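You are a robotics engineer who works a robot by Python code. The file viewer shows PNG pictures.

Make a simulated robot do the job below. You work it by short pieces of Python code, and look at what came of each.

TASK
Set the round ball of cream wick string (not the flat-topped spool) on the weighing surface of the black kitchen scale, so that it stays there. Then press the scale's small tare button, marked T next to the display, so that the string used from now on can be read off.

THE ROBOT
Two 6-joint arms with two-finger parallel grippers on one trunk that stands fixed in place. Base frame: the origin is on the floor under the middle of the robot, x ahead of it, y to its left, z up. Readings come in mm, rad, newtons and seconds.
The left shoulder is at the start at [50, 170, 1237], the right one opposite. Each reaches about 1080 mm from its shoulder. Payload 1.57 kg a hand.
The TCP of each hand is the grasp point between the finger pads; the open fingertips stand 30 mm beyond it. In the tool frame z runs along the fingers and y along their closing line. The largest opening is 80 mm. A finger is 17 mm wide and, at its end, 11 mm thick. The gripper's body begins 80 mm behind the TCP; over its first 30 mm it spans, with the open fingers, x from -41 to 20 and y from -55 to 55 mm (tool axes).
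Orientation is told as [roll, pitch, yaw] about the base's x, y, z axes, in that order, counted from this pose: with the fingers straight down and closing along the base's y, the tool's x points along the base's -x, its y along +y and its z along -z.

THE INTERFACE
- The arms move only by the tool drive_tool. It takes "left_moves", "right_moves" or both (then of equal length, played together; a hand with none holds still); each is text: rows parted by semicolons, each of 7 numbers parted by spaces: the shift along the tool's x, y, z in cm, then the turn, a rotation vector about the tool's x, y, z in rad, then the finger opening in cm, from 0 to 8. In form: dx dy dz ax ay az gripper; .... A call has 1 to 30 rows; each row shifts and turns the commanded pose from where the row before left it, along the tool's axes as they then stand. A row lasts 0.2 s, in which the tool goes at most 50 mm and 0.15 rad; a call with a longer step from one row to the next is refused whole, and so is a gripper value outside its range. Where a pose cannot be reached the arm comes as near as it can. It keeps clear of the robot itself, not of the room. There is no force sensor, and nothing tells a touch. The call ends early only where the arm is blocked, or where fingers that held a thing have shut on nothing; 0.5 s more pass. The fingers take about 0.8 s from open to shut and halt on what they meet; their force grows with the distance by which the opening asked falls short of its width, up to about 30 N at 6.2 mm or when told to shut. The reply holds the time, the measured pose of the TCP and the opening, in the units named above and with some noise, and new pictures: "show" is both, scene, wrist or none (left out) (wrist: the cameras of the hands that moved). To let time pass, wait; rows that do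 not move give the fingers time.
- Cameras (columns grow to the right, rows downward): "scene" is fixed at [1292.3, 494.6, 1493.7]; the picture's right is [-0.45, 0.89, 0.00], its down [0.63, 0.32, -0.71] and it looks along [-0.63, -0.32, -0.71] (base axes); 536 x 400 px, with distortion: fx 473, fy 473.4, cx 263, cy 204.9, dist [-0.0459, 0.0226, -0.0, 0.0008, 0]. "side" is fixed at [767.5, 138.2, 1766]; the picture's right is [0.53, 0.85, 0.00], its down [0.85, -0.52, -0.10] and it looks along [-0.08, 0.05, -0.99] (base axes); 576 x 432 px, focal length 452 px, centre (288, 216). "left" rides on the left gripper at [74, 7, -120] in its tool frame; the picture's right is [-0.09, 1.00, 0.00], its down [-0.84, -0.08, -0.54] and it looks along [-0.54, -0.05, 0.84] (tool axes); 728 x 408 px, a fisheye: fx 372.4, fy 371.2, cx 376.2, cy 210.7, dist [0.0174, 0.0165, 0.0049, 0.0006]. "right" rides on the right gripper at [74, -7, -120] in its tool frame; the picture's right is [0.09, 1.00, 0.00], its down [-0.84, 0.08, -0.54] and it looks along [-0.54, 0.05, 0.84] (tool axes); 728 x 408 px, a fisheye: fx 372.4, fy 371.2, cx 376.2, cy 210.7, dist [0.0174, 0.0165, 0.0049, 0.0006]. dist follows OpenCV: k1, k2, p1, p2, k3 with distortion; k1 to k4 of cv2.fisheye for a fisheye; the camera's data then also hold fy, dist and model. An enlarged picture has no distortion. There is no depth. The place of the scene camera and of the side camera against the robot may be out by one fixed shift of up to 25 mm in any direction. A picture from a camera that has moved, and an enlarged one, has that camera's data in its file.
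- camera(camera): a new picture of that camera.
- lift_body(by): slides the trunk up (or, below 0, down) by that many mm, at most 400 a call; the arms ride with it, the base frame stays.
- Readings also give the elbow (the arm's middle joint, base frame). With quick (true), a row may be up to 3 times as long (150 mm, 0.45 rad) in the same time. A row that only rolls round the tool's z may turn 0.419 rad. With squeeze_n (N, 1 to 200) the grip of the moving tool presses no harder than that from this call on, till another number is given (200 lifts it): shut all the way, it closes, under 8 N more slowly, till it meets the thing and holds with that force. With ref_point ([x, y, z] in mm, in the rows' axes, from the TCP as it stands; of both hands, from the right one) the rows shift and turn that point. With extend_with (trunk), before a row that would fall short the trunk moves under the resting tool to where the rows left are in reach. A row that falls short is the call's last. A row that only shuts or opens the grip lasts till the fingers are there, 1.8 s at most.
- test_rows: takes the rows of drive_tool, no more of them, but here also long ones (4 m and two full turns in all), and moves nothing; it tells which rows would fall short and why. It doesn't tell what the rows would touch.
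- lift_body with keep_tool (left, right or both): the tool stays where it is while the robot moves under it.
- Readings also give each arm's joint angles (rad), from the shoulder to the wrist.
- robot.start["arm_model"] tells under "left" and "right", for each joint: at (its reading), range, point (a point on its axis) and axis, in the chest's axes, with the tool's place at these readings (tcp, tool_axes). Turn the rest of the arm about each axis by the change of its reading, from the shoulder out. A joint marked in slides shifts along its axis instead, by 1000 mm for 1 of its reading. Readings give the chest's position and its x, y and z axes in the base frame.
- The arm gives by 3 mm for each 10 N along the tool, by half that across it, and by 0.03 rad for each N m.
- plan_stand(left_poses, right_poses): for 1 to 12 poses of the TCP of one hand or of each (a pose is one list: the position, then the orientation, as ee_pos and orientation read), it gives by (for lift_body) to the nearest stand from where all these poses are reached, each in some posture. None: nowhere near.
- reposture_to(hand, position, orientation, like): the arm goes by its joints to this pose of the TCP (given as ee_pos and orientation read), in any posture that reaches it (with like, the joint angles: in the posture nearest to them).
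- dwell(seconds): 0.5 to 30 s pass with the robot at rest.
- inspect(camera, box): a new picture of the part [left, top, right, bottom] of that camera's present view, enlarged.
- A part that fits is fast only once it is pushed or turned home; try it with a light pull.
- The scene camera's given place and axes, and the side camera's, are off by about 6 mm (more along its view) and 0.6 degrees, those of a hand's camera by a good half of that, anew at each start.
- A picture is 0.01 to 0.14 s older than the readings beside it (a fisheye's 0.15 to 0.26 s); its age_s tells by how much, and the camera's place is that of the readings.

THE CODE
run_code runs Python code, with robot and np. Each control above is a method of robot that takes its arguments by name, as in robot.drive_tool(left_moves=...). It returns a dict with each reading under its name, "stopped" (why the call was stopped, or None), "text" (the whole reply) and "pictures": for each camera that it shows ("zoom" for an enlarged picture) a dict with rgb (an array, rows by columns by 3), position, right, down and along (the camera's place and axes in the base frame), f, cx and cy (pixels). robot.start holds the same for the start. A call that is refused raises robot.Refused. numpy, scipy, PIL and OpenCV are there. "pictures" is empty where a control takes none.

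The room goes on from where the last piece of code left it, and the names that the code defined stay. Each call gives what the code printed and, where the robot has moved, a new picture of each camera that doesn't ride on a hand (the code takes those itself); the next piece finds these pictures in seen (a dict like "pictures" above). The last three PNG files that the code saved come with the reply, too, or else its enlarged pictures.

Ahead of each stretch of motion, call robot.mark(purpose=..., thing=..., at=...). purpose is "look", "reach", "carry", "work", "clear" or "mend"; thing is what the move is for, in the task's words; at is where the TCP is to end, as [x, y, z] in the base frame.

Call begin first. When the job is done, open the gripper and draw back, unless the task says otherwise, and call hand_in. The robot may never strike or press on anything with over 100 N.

Request:
begin()

```text
The code runs in /workdir/runs/start0.
time_s: 0.0
left_ee_pos: [793.9, 170.2, 1014.0]
left_orientation: [0.0, 0.002, -0.001]
left_finger_gap: 79.8
left_joint angles: [0.0, 0.0, 0.15, 0.192, 0.0, -1.571, 0.0]
left_elbow: [692.1, 169.0, 1236.8]
right_ee_pos: [636.0, -46.7, 1015.2]
right_orientation: [0.0, 0.001, 0.001]
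right_finger_gap: 79.9
right_joint angles: [-0.206, 0.0, 0.112, 0.086, 0.0, -1.569, 0.206]
right_elbow: [536.7, -67.7, 1236.7]
trunk travel left (down, up): [-742.0, 228.0]
chest position: [1.7, 0.1, 1236.7]
chest axes: [[1.0, 0.0, -0.0016], [0.0, 1.0, -0.0002], [0.0016, 0.0002, 1.0]]
at 0 s; pictures: scene, side
```

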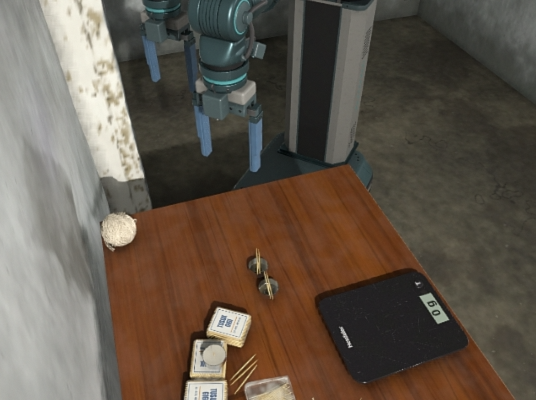

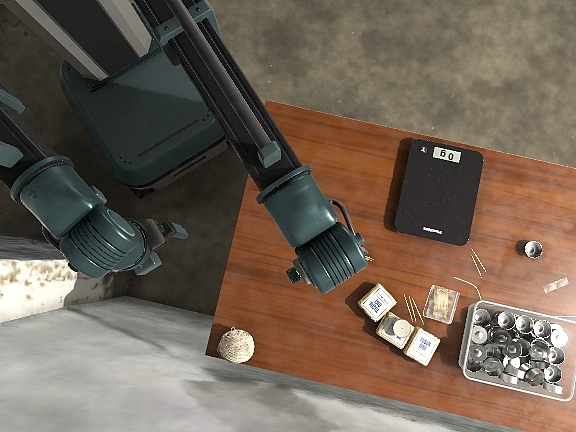

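```python
from PIL import Image
print(robot.start.keys())
print(robot.start['arm_model'])
for k,p in robot.start['pictures'].items():
    print(k,{a:(b if a!='rgb' else b.shape) for a,b in p.items()})
def save(p,name,s=1):
    im=Image.fromarray(p['rgb'].astype(np.uint8))
    if s!=1: im=im.resize((int(im.width*s),int(im.height*s)),Image.LANCZOS)
    im.save(name)
save(robot.start['pictures']['scene'],'scene.png',2)
save(robot.start['pictures']['side'],'side.png',2)
```

```text
dict_keys(['stopped', 'text', 'time_s', 'left_ee_pos', 'left_orientation', 'left_finger_gap', 'left_joint angles', 'left_elbow', 'right_ee_pos', 'right_orientation', 'right_finger_gap', 'right_joint angles', 'right_elbow', 'trunk travel left (down, up)', 'chest position', 'chest axes', 'pictures', 'arm_model'])
{'left': {'at': [0.0, 0.0, 0.14957, 0.19234, 0.0, -1.57027, 0.0], 'range': [[-1.8675, 1.8675], [0.0, 0.0], [0.0, 0.24435], [0.0, 0.24435], [-2.86234, 2.86234], [-2.00713, 2.00713], [-3.00197, 3.00197]], 'point': [[48.3, 169.8, -109.2], [48.1, 169.8, 0.8], [477.7, 169.8, 1.5], [690.0, 169.8, 1.8], [690.0, 169.8, 1.8], [790.0, 169.8, 2.0], [790.1, 169.8, -63.0]], 'axis': [[-0.0016, -0.0002, 1.0], [0.0, 0.0, 0.0], [1.0, 0.0, 0.0016], [1.0, 0.0, 0.0016], [-1.0, 0.0, -0.0016], [0.0, -1.0, -0.0002], [-0.0021, -0.0002, 1.0]], 'slides': [False, False, True, True, False, False, False], 'tcp': [790.4, 169.8, -218.0], 'tool_axes': [[-1.0, 0.0, -0.0021], [0.0, 1.0, 0.0002], [0.0021, 0.0002, -1.0]]}, 'right': {'at': [-0.2056, 0.00017, 0.111, 0.08517, 0.00035, -1.56992, 0.20525], 'range': [[-1.8675, 1.8675], [0.0, 0.0], [0.0, 0.24435], [0.0, 0.24435], [-2.86234, 2.86234], [-2.00713, 2.00713], [-3.00197, 3.00197]], 'point': [[48.3, -170.2, -109.2], [48.1, -170.2, 0.8], [430.8, -90.5, 1.4], [533.8, -69.0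, 1.5], [533.8, -69.0, 1.5], [631.7, -48.6, 1.7], [631.8, -48.5, -63.3]], 'axis': [[0.0016, 0.0002, -1.0], [0.0, 0.0, 0.0], [0.979, 0.2041, 0.0016], [0.979, 0.2041, 0.0016], [0.979, 0.2041, 0.0016], [0.2041, -0.979, -0.0002], [0.0024, 0.0007, -1.0]], 'slides': [False, False, True, True, False, False, False], 'tcp': [632.2, -48.4, -218.3], 'tool_axes': [[-1.0, -0.0003, -0.0024], [-0.0003, 1.0, 0.0007], [0.0024, 0.0007, -1.0]]}}
scene {'position': array([1292.3,  494.6, 1493.7]), 'right': array([-0.4527,  0.8917,  0.    ]), 'down': array([ 0.6312,  0.3204, -0.7064]), 'along': array([-0.6298, -0.3198, -0.7079]), 'f': 473.0, 'cx': 263.0, 'cy': 204.9, 'fy': 473.4, 'dist': array([-0.0459,  0.0226, -0.    ,  0.0008,  0.    ]), 'model': 'radial', 'age_s': 0.038, 'rgb': (400, 536, 3)}
right {'position': array([ 561.2,  -53.7, 1135.7]), 'right': array([-0.0922,  0.9957, -0.0011]), 'down': array([0.8368, 0.0781, 0.5419]), 'along': array([ 0.5397,  0.0491, -0.8404]), 'f': 372.4, 'cx': 376.2, 'cy': 210.7, 'fy': 371.2, 'dist': array([0.0174, 0.0165, 0.0049, 0.0006]), 'model': 'fisheye', 'age_s': 0.183, 'rgb': (408, 728, 3)}
left {'position': array([ 720.3,  177.2, 1135.7]), 'right': array([ 9.230e-02,  9.958e-01, -2.000e-04]), 'down': array([ 0.8367, -0.0775,  0.5421]), 'along': array([ 0.5398, -0.0502, -0.8402]), 'f': 372.4, 'cx': 376.2, 'cy': 210.7, 'fy': 371.2, 'dist': array([0.0174, 0.0165, 0.0049, 0.0006]), 'model': 'fisheye', 'age_s': 0.232, 'rgb': (408, 728, 3)}
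side {'position': array([ 767.5,  138.2, 1766. ]), 'right': array([0.5267, 0.8501, 0.    ]), 'down': array([ 0.8458, -0.5241, -0.0994]), 'along': array([-0.0845,  0.0524, -0.995 ]), 'f': 452.5, 'cx': 288.0, 'cy': 216.0, 'age_s': 0.049, 'rgb': (432, 576, 3)}
at 0 s; pictures: scene.png, side.png
```

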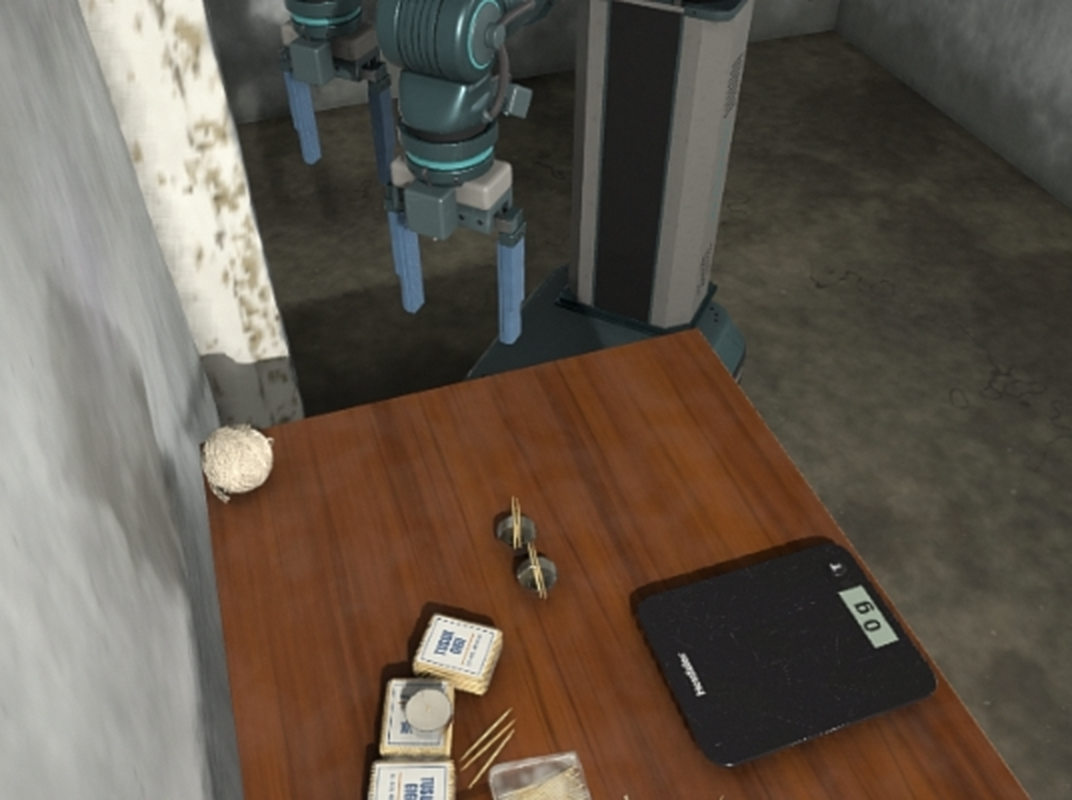

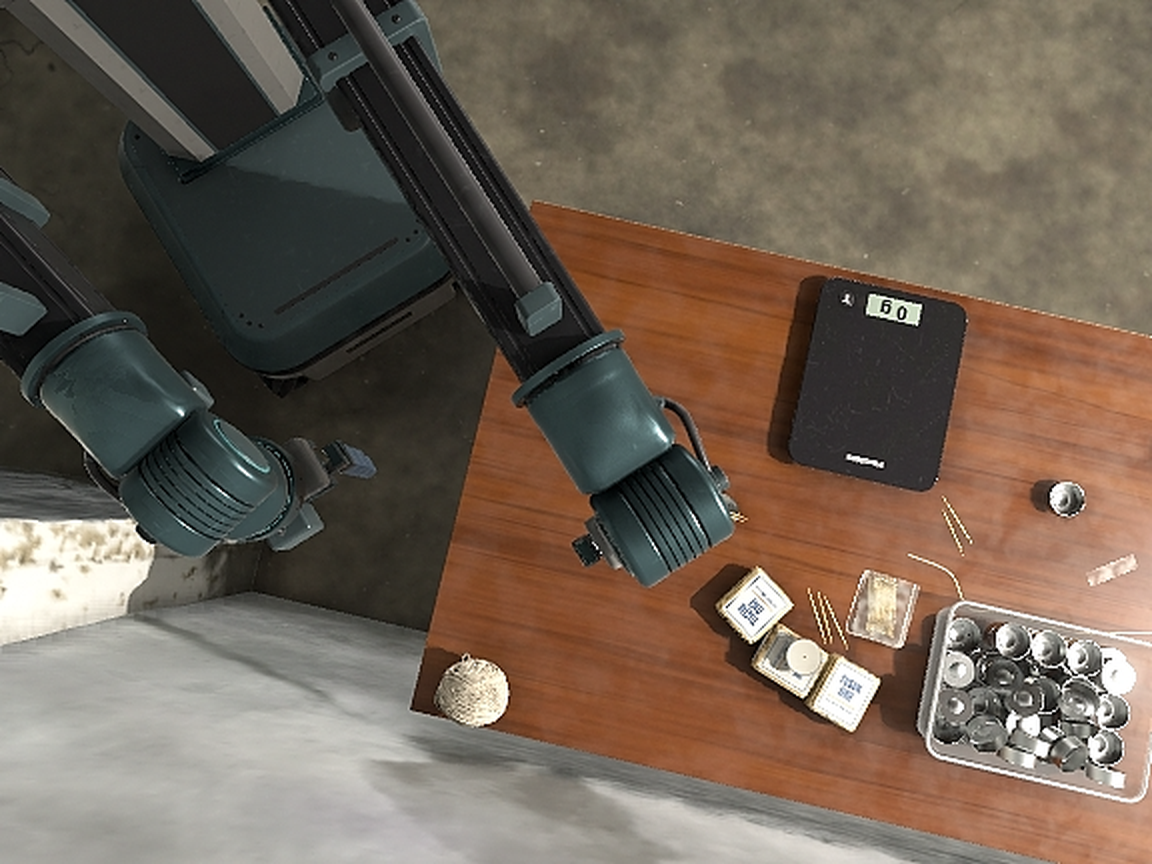

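```python
save(robot.start['pictures']['left'],'left.png',1.5)
save(robot.start['pictures']['right'],'right.png',1.5)
```

```text
at 0 s; pictures: left.png, right.png
```

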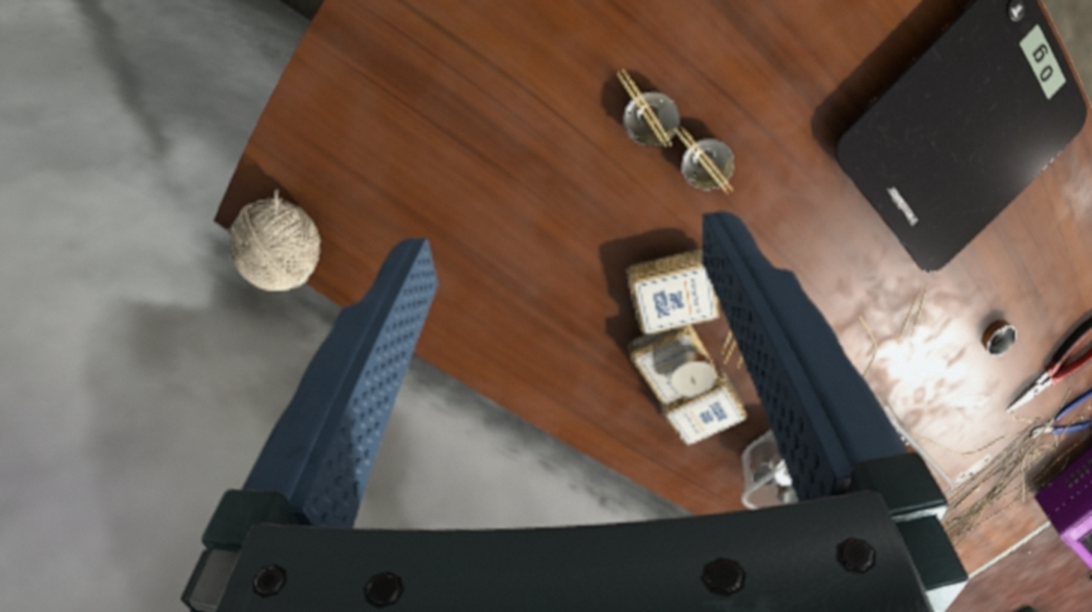

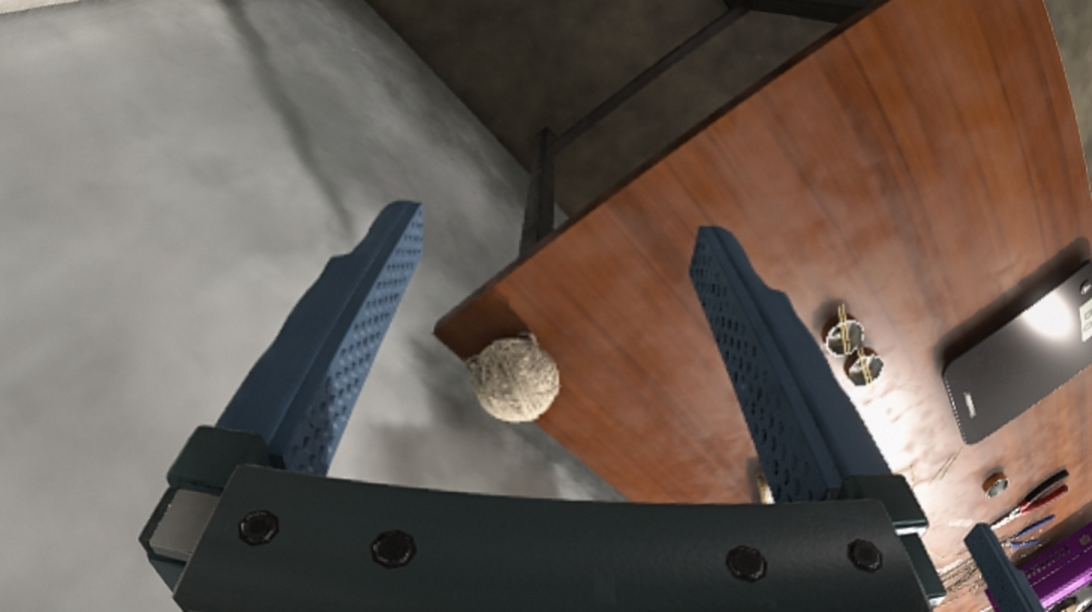

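```python
Z={}
Z['b_scene']=robot.inspect(camera='scene',box=[80,190,170,270])['pictures']['zoom']
Z['b_side']=robot.inspect(camera='side',box=[190,305,286,385])['pictures']['zoom']
for k,p in Z.items():
    print(k,{a:(b if a!='rgb' else b.shape) for a,b in p.items()})
    save(p,k+'.png',1.5)
```

```text
b_scene {'position': array([1292.3,  494.6, 1493.7]), 'right': array([-0.4527,  0.8917,  0.    ]), 'down': array([ 0.6312,  0.3204, -0.7064]), 'along': array([-0.6298, -0.3198, -0.7079]), 'f': 2323.0, 'cx': 949.8, 'cy': 73.6, 'age_s': 0.038, 'rgb': (396, 536, 3)}
b_side {'position': array([ 767.5,  138.2, 1766. ]), 'right': array([0.5267, 0.8501, 0.    ]), 'down': array([ 0.8458, -0.5241, -0.0994]), 'along': array([-0.0845,  0.0524, -0.995 ]), 'f': 2443.5, 'cx': 558.0, 'cy': -480.6, 'age_s': 0.049, 'rgb': (432, 576, 3)}
at 0 s; pictures: b_scene.png, b_side.png
```

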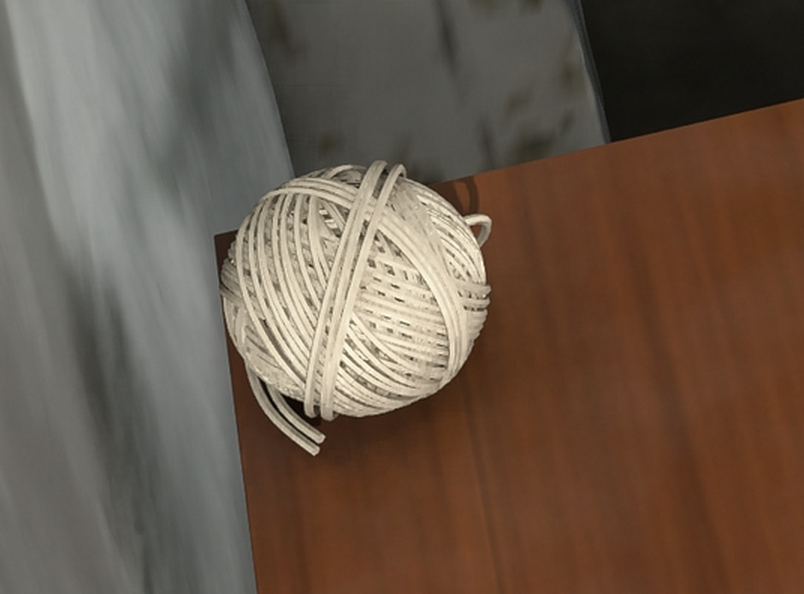

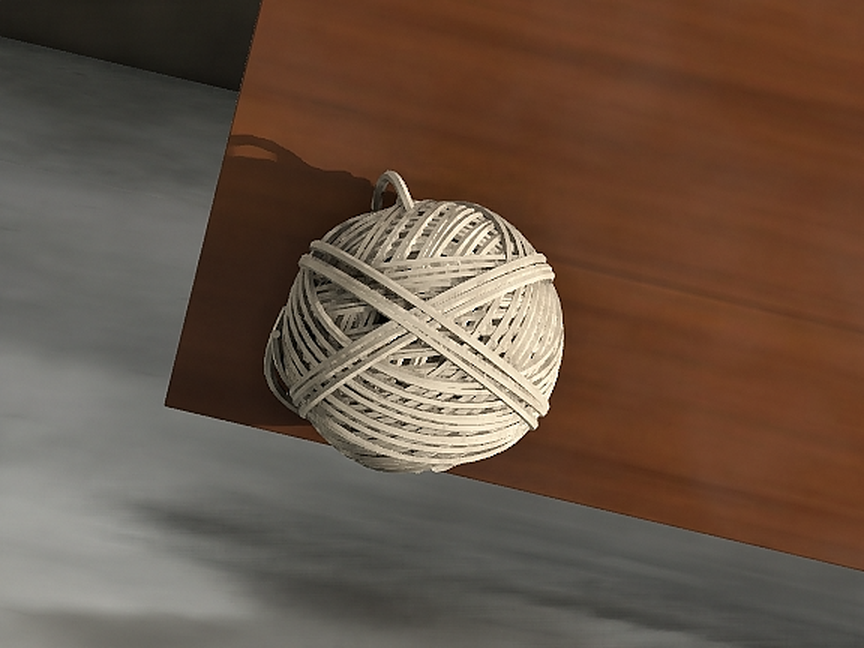

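```python
Z['b_left']=robot.inspect(camera='left',box=[120,115,250,205])['pictures']['zoom']
Z['b_right']=robot.inspect(camera='right',box=[275,200,405,295])['pictures']['zoom']
for k in ['b_left','b_right']:
    p=Z[k]
    print(k,{a:(b if a!='rgb' else b.shape) for a,b in p.items()})
    save(p,k+'.png',1.5)
```

```text
b_left {'position': array([ 720.3,  177.2, 1135.7]), 'right': array([ 9.230e-02,  9.958e-01, -2.000e-04]), 'down': array([ 0.8367, -0.0775,  0.5421]), 'along': array([ 0.5398, -0.0502, -0.8402]), 'f': 1527.1, 'cx': 1264.9, 'cy': 613.2, 'age_s': 0.232, 'rgb': (728, 728, 3)}
b_right {'position': array([ 561.2,  -53.7, 1135.7]), 'right': array([-0.0922,  0.9957, -0.0011]), 'down': array([0.8368, 0.0781, 0.5419]), 'along': array([ 0.5397,  0.0491, -0.8404]), 'f': 2014.2, 'cx': 569.5, 'cy': 155.6, 'age_s': 0.183, 'rgb': (728, 728, 3)}
at 0 s; pictures: b_left.png, b_right.png
```

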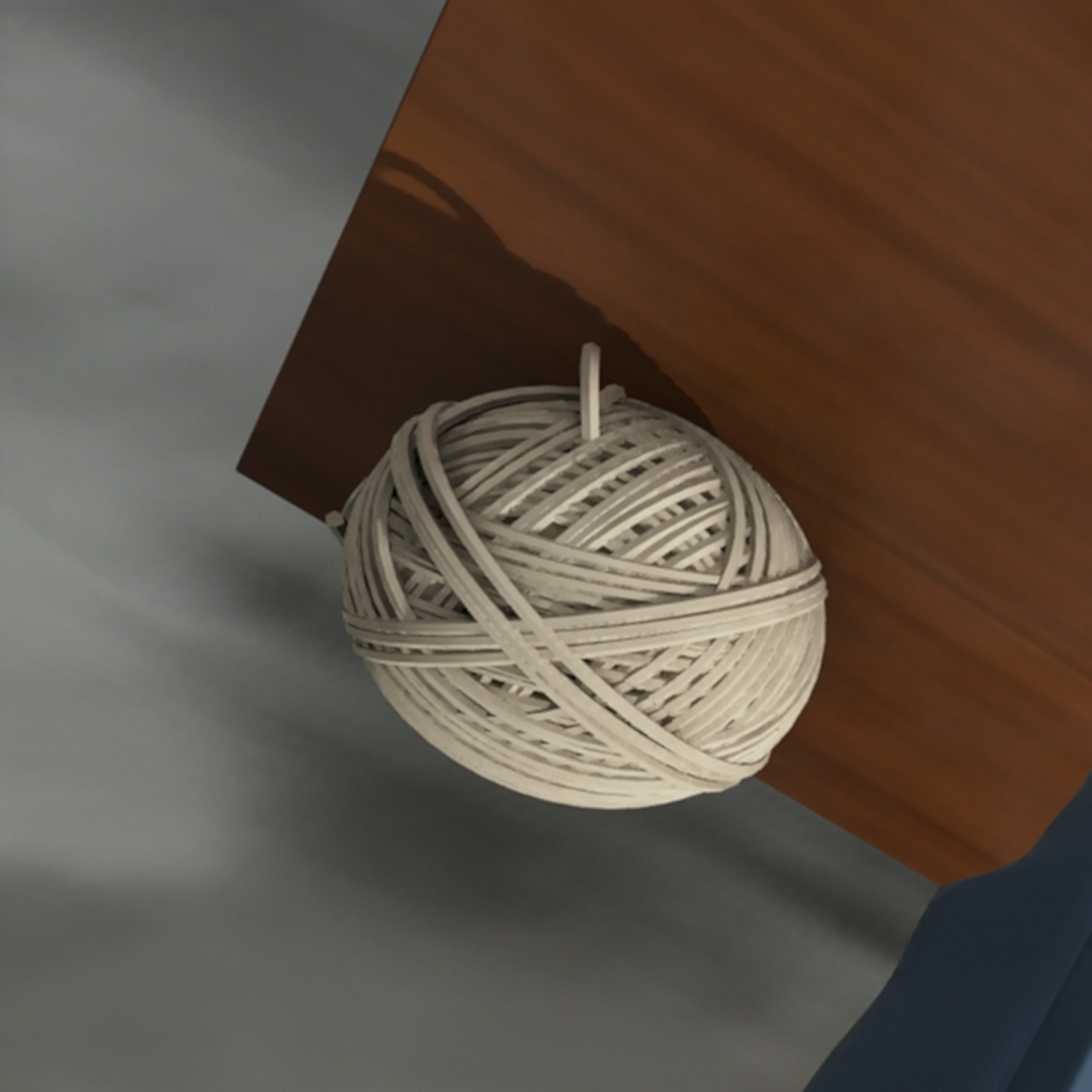

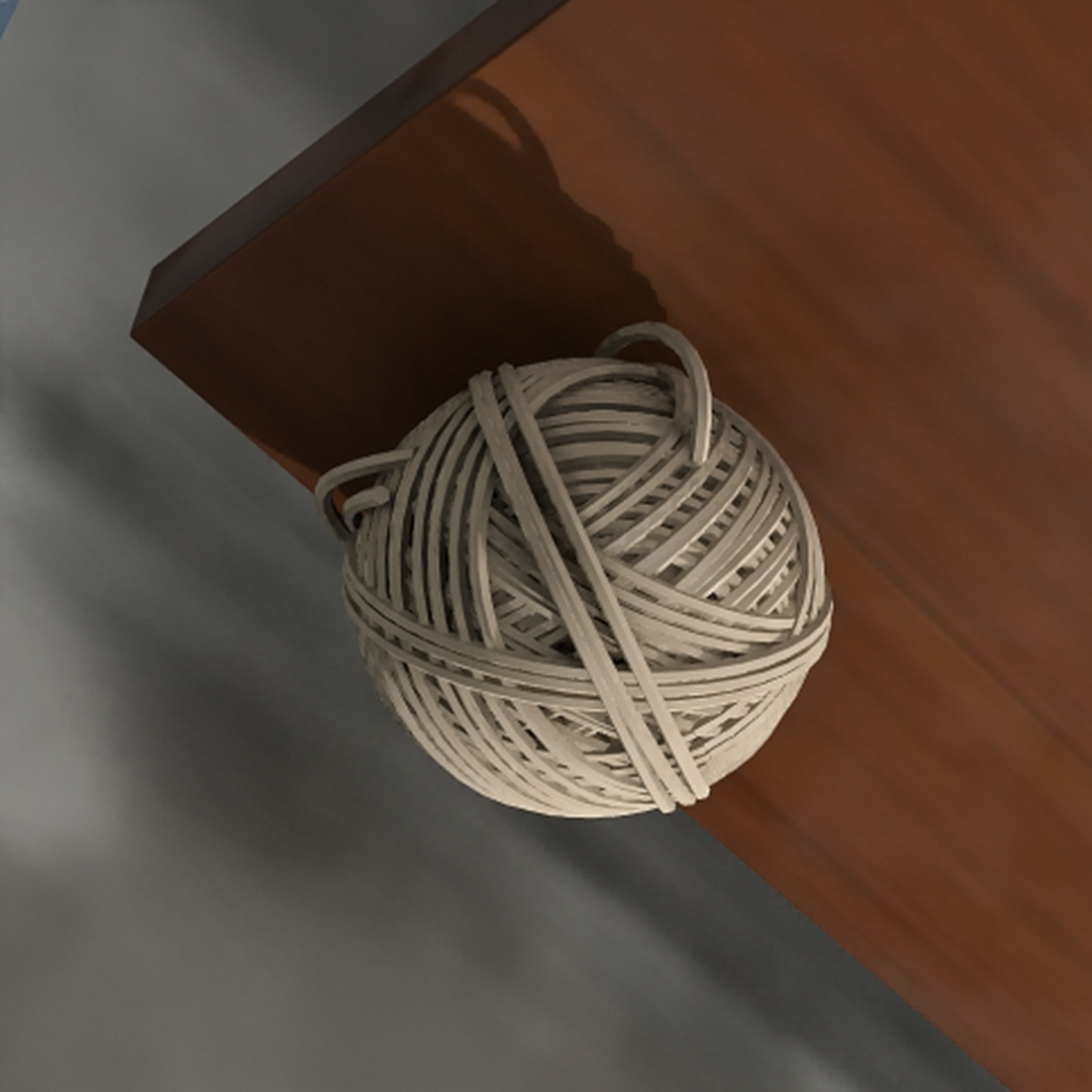

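```python
Z['s_scene']=robot.inspect(camera='scene',box=[305,255,485,390])['pictures']['zoom']
Z['s_side']=robot.inspect(camera='side',box=[360,130,520,250])['pictures']['zoom']
Z['s_left']=robot.inspect(camera='left',box=[540,0,728,190])['pictures']['zoom']
for k in ['s_scene','s_side','s_left']:
    p=Z[k]
    print(k,{a:(b if a!='rgb' else b.shape) for a,b in p.items()})
    save(p,k+'.png',2)
```

```text
s_scene {'position': array([1292.3,  494.6, 1493.7]), 'right': array([-0.4527,  0.8917,  0.    ]), 'down': array([ 0.6312,  0.3204, -0.7064]), 'along': array([-0.6298, -0.3198, -0.7079]), 'f': 1362.3, 'cx': -116.5, 'cy': -144.4, 'age_s': 0.038, 'rgb': (396, 536, 3)}
s_side {'position': array([ 767.5,  138.2, 1766. ]), 'right': array([0.5267, 0.8501, 0.    ]), 'down': array([ 0.8458, -0.5241, -0.0994]), 'along': array([-0.0845,  0.0524, -0.995 ]), 'f': 1629.0, 'cx': -259.2, 'cy': 309.6, 'age_s': 0.049, 'rgb': (432, 576, 3)}
s_left {'position': array([ 720.3,  177.2, 1135.7]), 'right': array([ 9.230e-02,  9.958e-01, -2.000e-04]), 'down': array([ 0.8367, -0.0775,  0.5421]), 'along': array([ 0.5398, -0.0502, -0.8402]), 'f': 704.2, 'cx': -330.5, 'cy': 702.7, 'age_s': 0.232, 'rgb': (728, 728, 3)}
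at 0 s; pictures: s_scene.png, s_side.png, s_left.png
```

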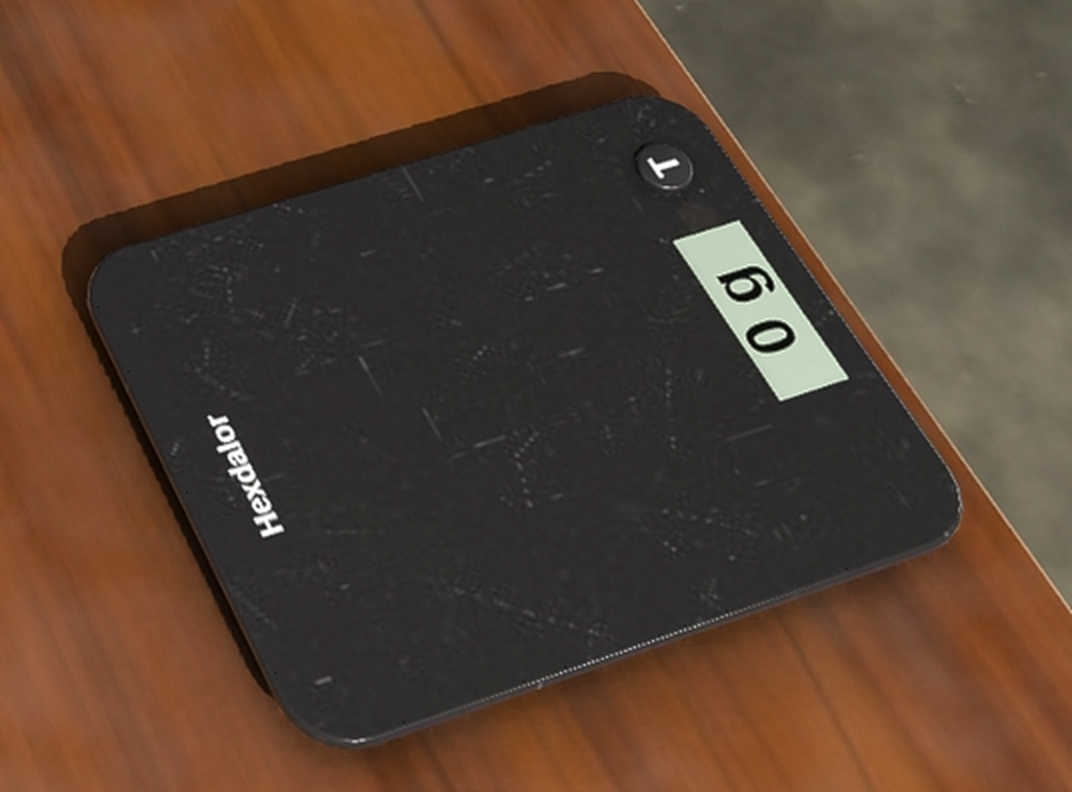

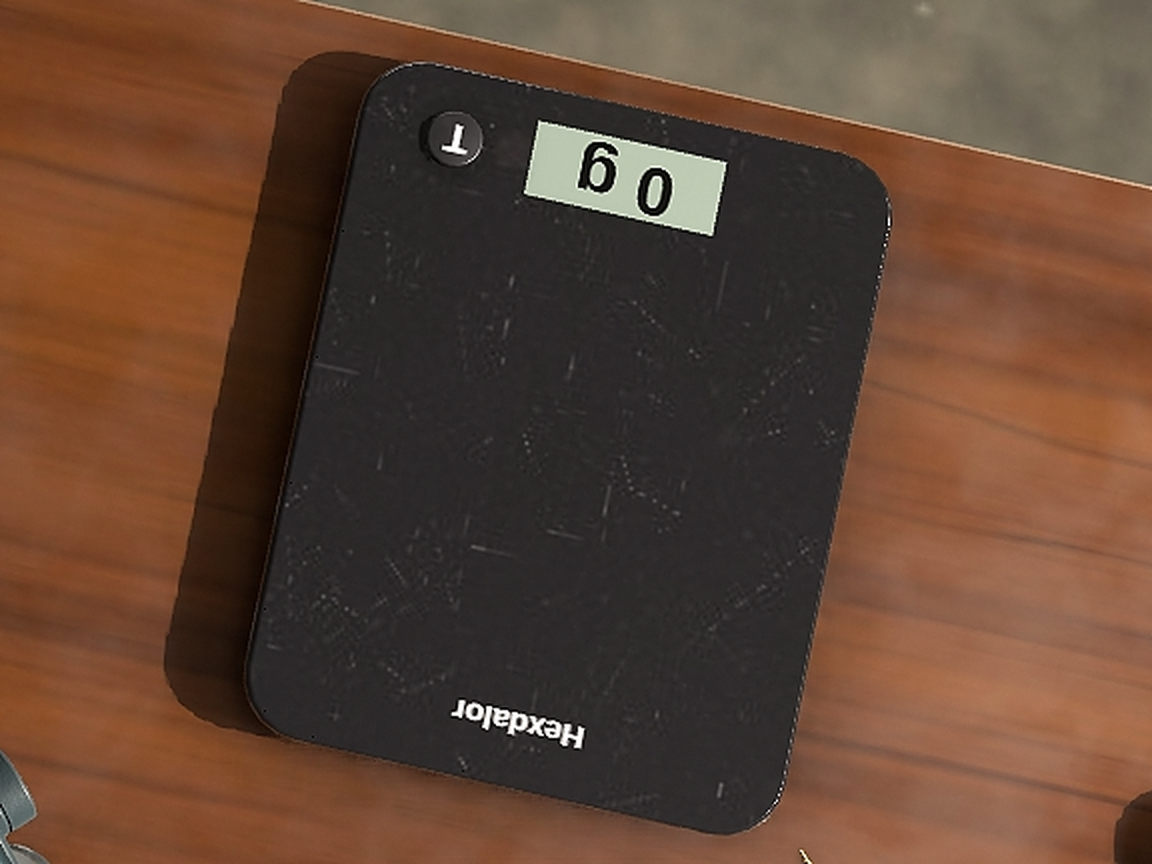

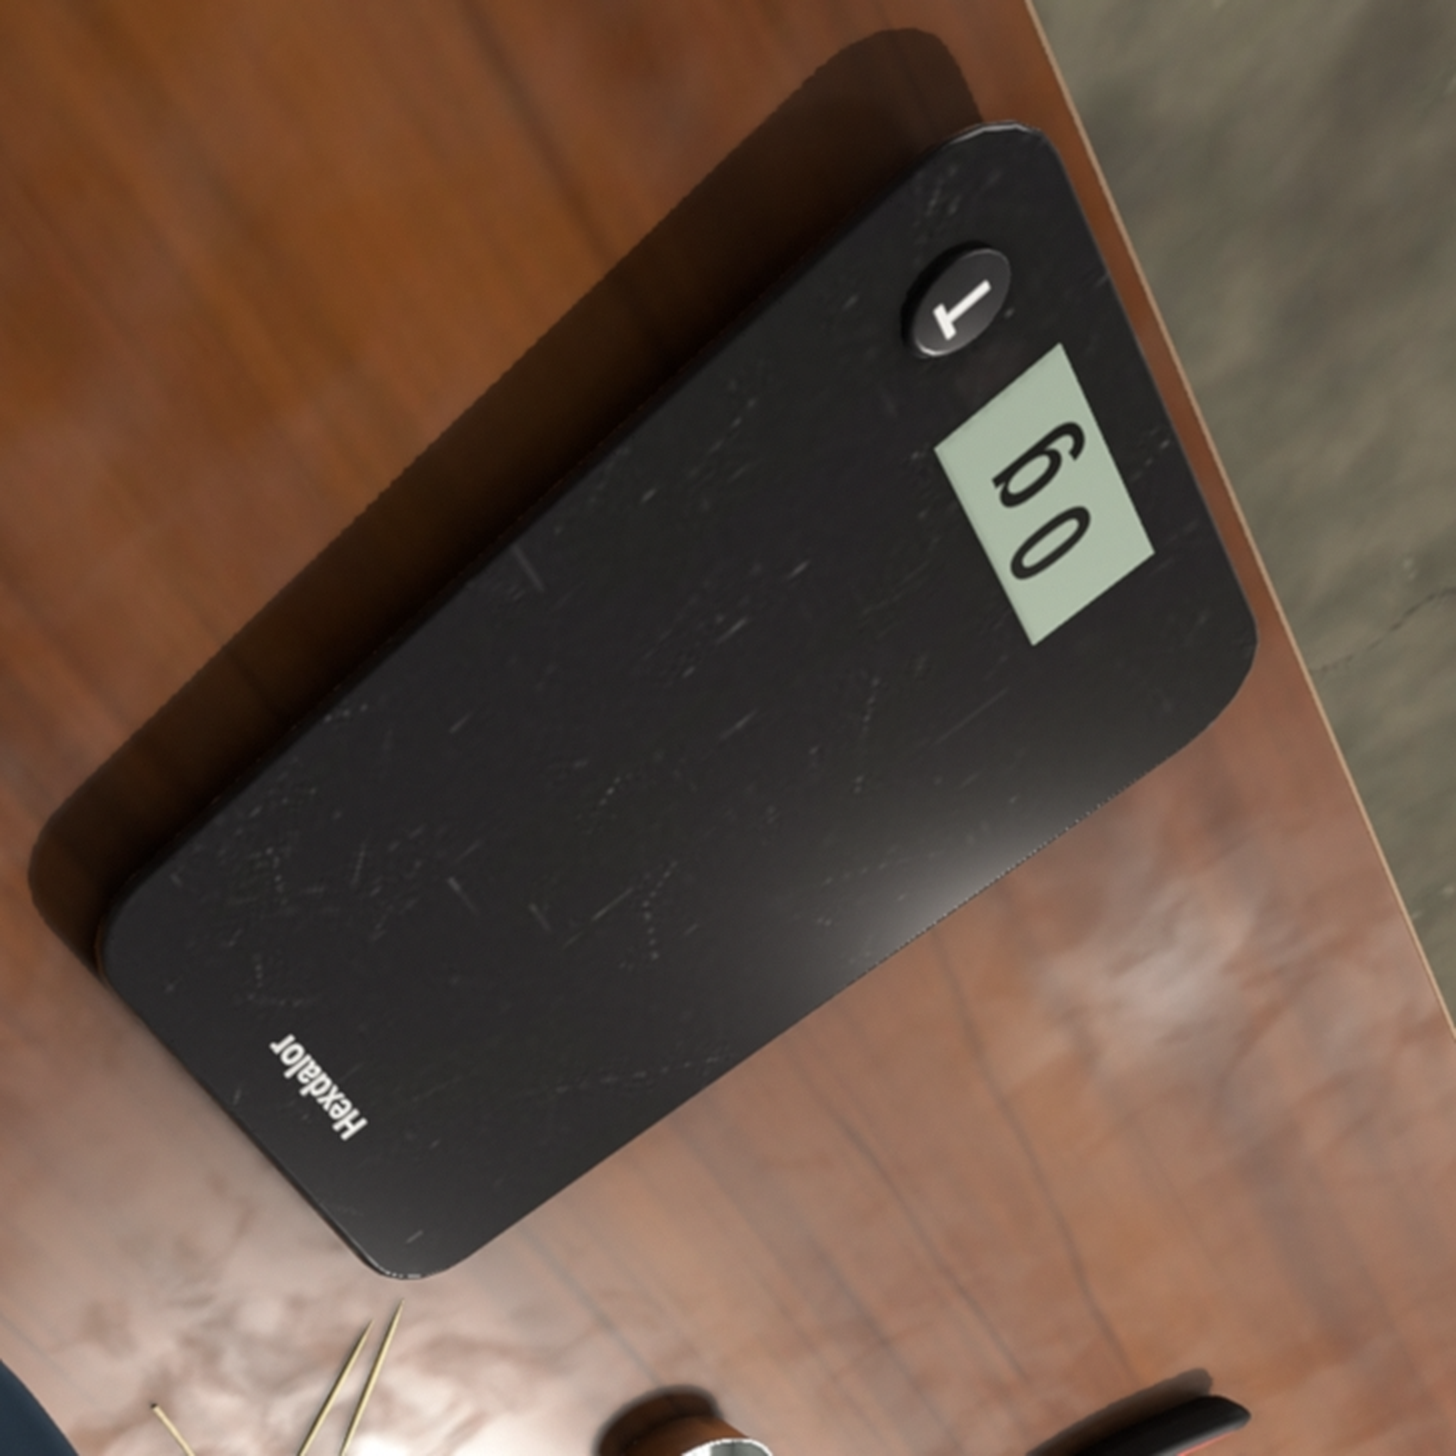

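```python
import cv2
from scipy.optimize import least_squares
from scipy.spatial.transform import Rotation as Rot
np.set_printoptions(precision=3,suppress=True,linewidth=160)
def ray(p,u,v,s=1):
    if s!=1:
        u=(u+0.5)/s-0.5; v=(v+0.5)/s-0.5
    fy=p.get('fy',p['f'])
    K=np.array([[p['f'],0,p['cx']],[0,fy,p['cy']],[0,0,1.]])
    pt=np.array([[[u,v]]],float)
    if p.get('model')=='fisheye':
        x,y=cv2.fisheye.undistortPoints(pt,K,np.array(p['dist'],float))[0,0]
    elif p.get('model')=='radial':
        x,y=cv2.undistortPoints(pt,K,np.array(p['dist'],float))[0,0]
    else:
        x=(u-p['cx'])/p['f']; y=(v-p['cy'])/fy
    d=x*np.array(p['right'])+y*np.array(p['down'])+np.array(p['along'])
    return np.array(p['position'],float),d/np.linalg.norm(d)
def proj(p,P,s=1):
    q=np.array(P,float)-p['position']
    c=np.array([q@p['right'],q@p['down'],q@p['along']])
    fy=p.get('fy',p['f'])
    K=np.array([[p['f'],0,p['cx']],[0,fy,p['cy']],[0,0,1.]])
    if p.get('model')=='fisheye':
        uv=cv2.fisheye.projectPoints(c.reshape(1,1,3),np.zeros(3),np.zeros(3),K,np.array(p['dist'],float))[0][0,0]
    elif p.get('model')=='radial':
        uv=cv2.projectPoints(c.reshape(1,1,3),np.zeros(3),np.zeros(3),K,np.array(p['dist'],float))[0][0,0]
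    else:
        uv=np.array([p['f']*c[0]/c[2]+p['cx'],fy*c[1]/c[2]+p['cy']])
    return (uv+0.5)*s-0.5
def tri(rays):
    A=np.zeros((3,3));b=np.zeros(3)
    for o,d in rays:
        M=np.eye(3)-np.outer(d,d);A+=M;b+=M@o
    P=np.linalg.solve(A,b)
    return P,np.array([np.linalg.norm(np.cross(P-o,d)) for o,d in rays])
def onz(r,z):
    o,d=r; return o+d*(z-o[2])/d[2]
obs={
 'corner':{'b_scene':(215,234),'b_side':(165,405),'b_left':(237,468),'b_right':(131,334)},
 'ballc':{'b_scene':(354,291),'b_side':(421,335),'b_left':(584,597),'b_right':(589,587)},
 'cross':{'b_side':(421,318),'b_left':(535,643),'b_right':(622,688)},
 'T':{'s_scene':(665,165),'s_side':(456,138),'s_left':(961,302)},
 'd1':{'s_scene':(739,221),'s_side':(539,121),'s_left':(1060,344)},
 'd2':{'s_scene':(673,241),'s_side':(524,194),'s_left':(934,448)},
 'd3':{'s_scene':(780,401),'s_side':(712,236),'s_left':(1033,646)},
 'd4':{'s_scene':(849,378),'s_side':(727,162),'s_left':(1154,552)},
 'mark':{'s_scene':(323,681),'s_side':(720,790),'s_left':(415,1237)},
}
sc=lambda k:1.5 if k.startswith('b_') else 2
for n,o in obs.items():
    rs={k:ray(Z[k],*uv,s=sc(k)) for k,uv in o.items()}
    print(n,*tri(list(rs.values())))
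    h=[r for k,r in rs.items() if 'left' in k or 'right' in k]
    f=[r for k,r in rs.items() if not('left' in k or 'right' in k)]
    if len(h)==2: print('   hands',*tri(h))
    if len(f)==2: print('   fixed',*tri(f))
Z['s_right']=robot.inspect(camera='right',box=[600,150,728,305])['pictures']['zoom']
save(Z['s_right'],'s_right.png',2)
Z['f_scene']=robot.inspect(camera='scene',box=[120,20,300,185])['pictures']['zoom']
save(Z['f_scene'],'f_scene.png',2)
Z['f_side']=robot.inspect(camera='side',box=[110,200,210,285])['pictures']['zoom']
save(Z['f_side'],'f_side.png',2)
```

```text
corner [ 841.343 -131.483  750.752] [ 4.837  8.67   4.178 10.469]
   hands [ 851.488 -145.713  731.31 ] [0.268 0.268]
   fixed [ 844.367 -120.123  764.667] [0.107 0.107]
ballc [859.388 -57.763 781.478] [4.743 8.992 3.223 9.794]
   hands [868.189 -67.842 767.041] [0.531 0.531]
   fixed [861.967 -47.249 794.496] [0.366 0.366]
cross [859.115 -53.315 800.749] [9.704 3.744 7.398]
   hands [864.467 -61.044 794.282] [0.527 0.527]
T [714.051 518.123 776.415] [5.708 7.254 9.77 ]
   fixed [716.246 519.188 789.449] [1.571 1.571]
d1 [723.089 544.047 774.317] [5.764 6.99  9.652]
   fixed [725.037 544.703 787.222] [1.477 1.477]
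d2 [739.713 527.257 774.341] [5.667 7.076 9.679]
   fixed [741.59  528.255 787.199] [1.419 1.419]
d3 [781.342 569.319 774.352] [5.646 7.03  9.61 ]
   fixed [782.72  569.716 787.279] [1.488 1.488]
d4 [764.339 586.204 774.222] [5.838 7.159 9.697]
   fixed [766.033 586.199 787.686] [1.576 1.576]
mark [924.087 475.761 774.113] [4.557 7.296 9.171]
   fixed [924.609 477.943 786.231] [1.241 1.241]
at 0 s; pictures: s_right.png, f_scene.png, f_side.png
```

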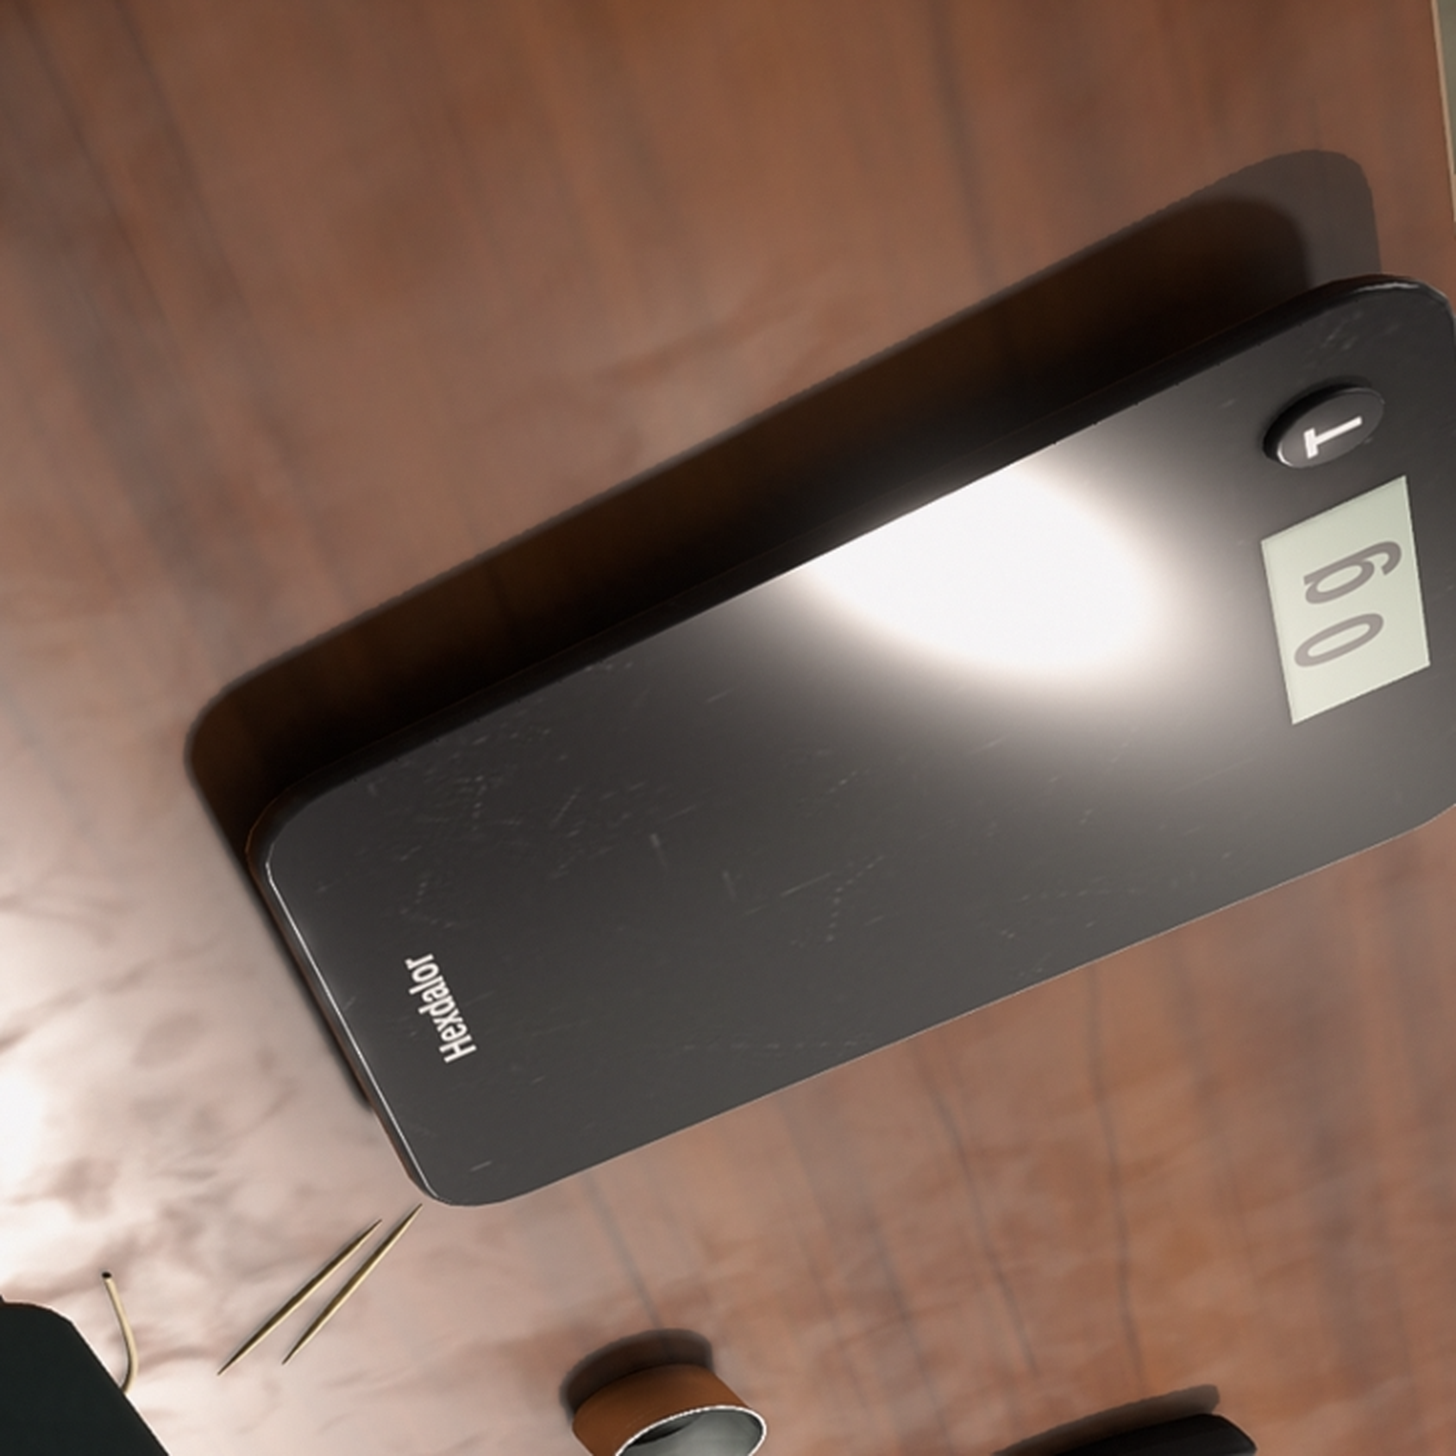

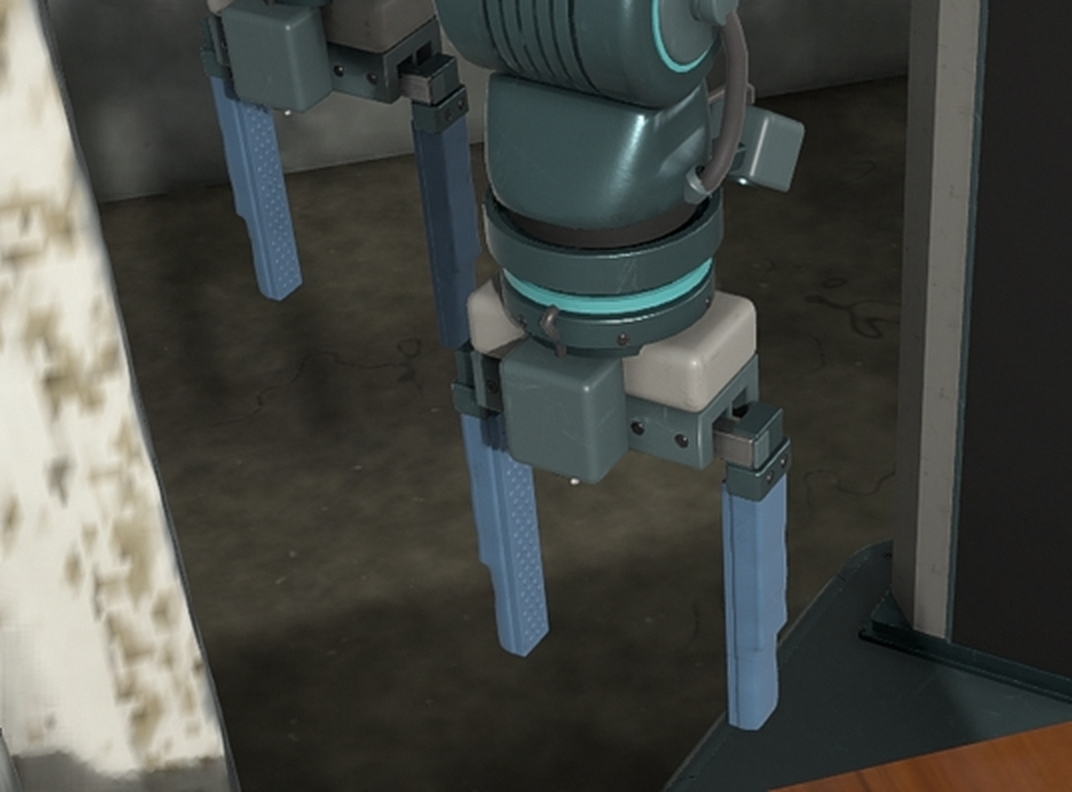

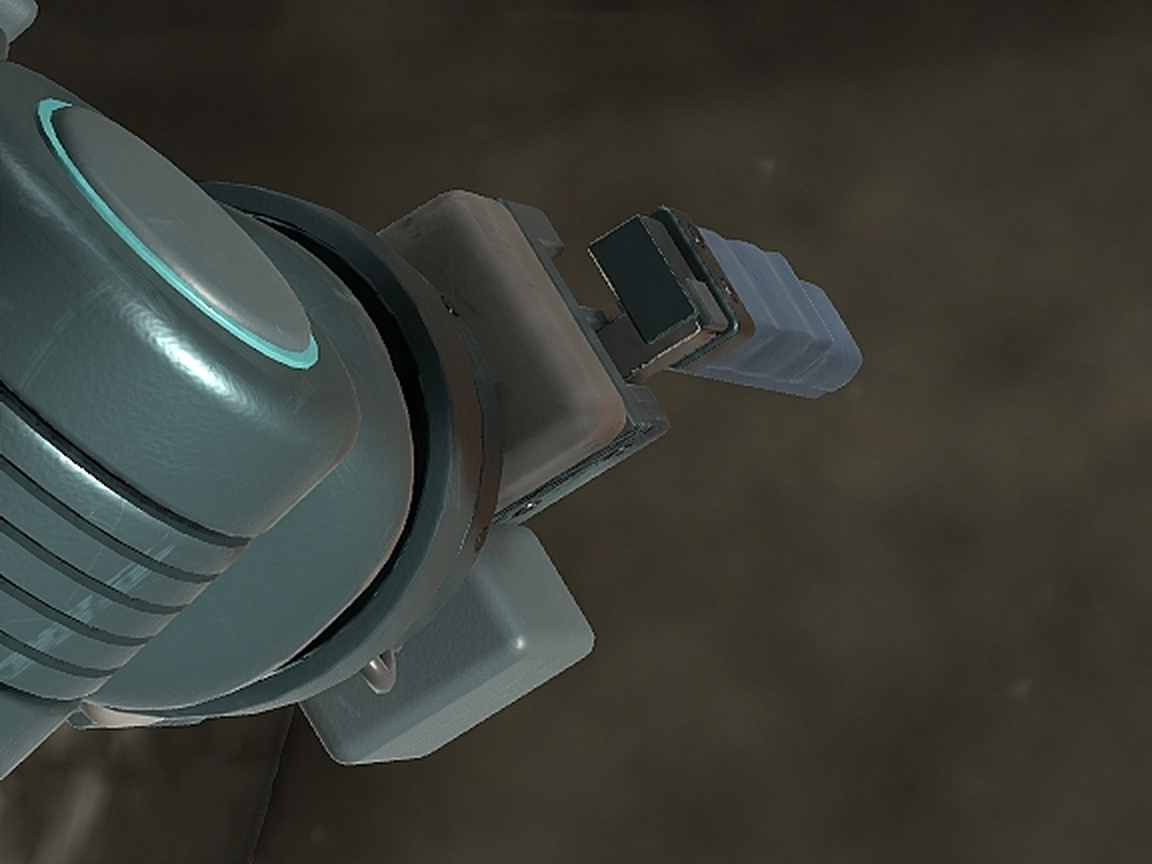

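```python
Z['f_left']=robot.inspect(camera='left',box=[225,90,545,300])['pictures']['zoom']
Z['f_right']=robot.inspect(camera='right',box=[215,90,535,300])['pictures']['zoom']
R0=np.array([[-1,0,0],[0,1,0],[0,0,-1.]])
def Rtool(o): return Rot.from_euler('xyz',o).as_matrix()@R0
from PIL import ImageDraw
def overlay(p,pts,name,s=2,r=4):
    im=Image.fromarray(p['rgb'].astype(np.uint8)); im=im.resize((int(im.width*s),int(im.height*s)),Image.LANCZOS)
    d=ImageDraw.Draw(im)
    for P in pts:
        u,v=proj(p,P,s); d.ellipse([u-r,v-r,u+r,v+r],outline=(255,0,0))
    im.save(name)
S=robot.start
def tips(S,h):
    P=np.array(S[h+'_ee_pos']);R=Rtool(S[h+'_orientation']);g=S[h+'_finger_gap']/2
    return [P+R@np.array([x,sy*(g+t),30]) for sy in(-1,1) for t in (0,11) for x in(-8.5,8.5)]
overlay(Z['f_left'],tips(S,'left'),'f_left.png')
overlay(Z['f_right'],tips(S,'right'),'f_right.png')
overlay(Z['f_scene'],tips(S,'right')+tips(S,'left'),'f_scene.png',r=2)
```

```text
at 0 s; pictures: f_left.png, f_right.png, f_scene.png
```

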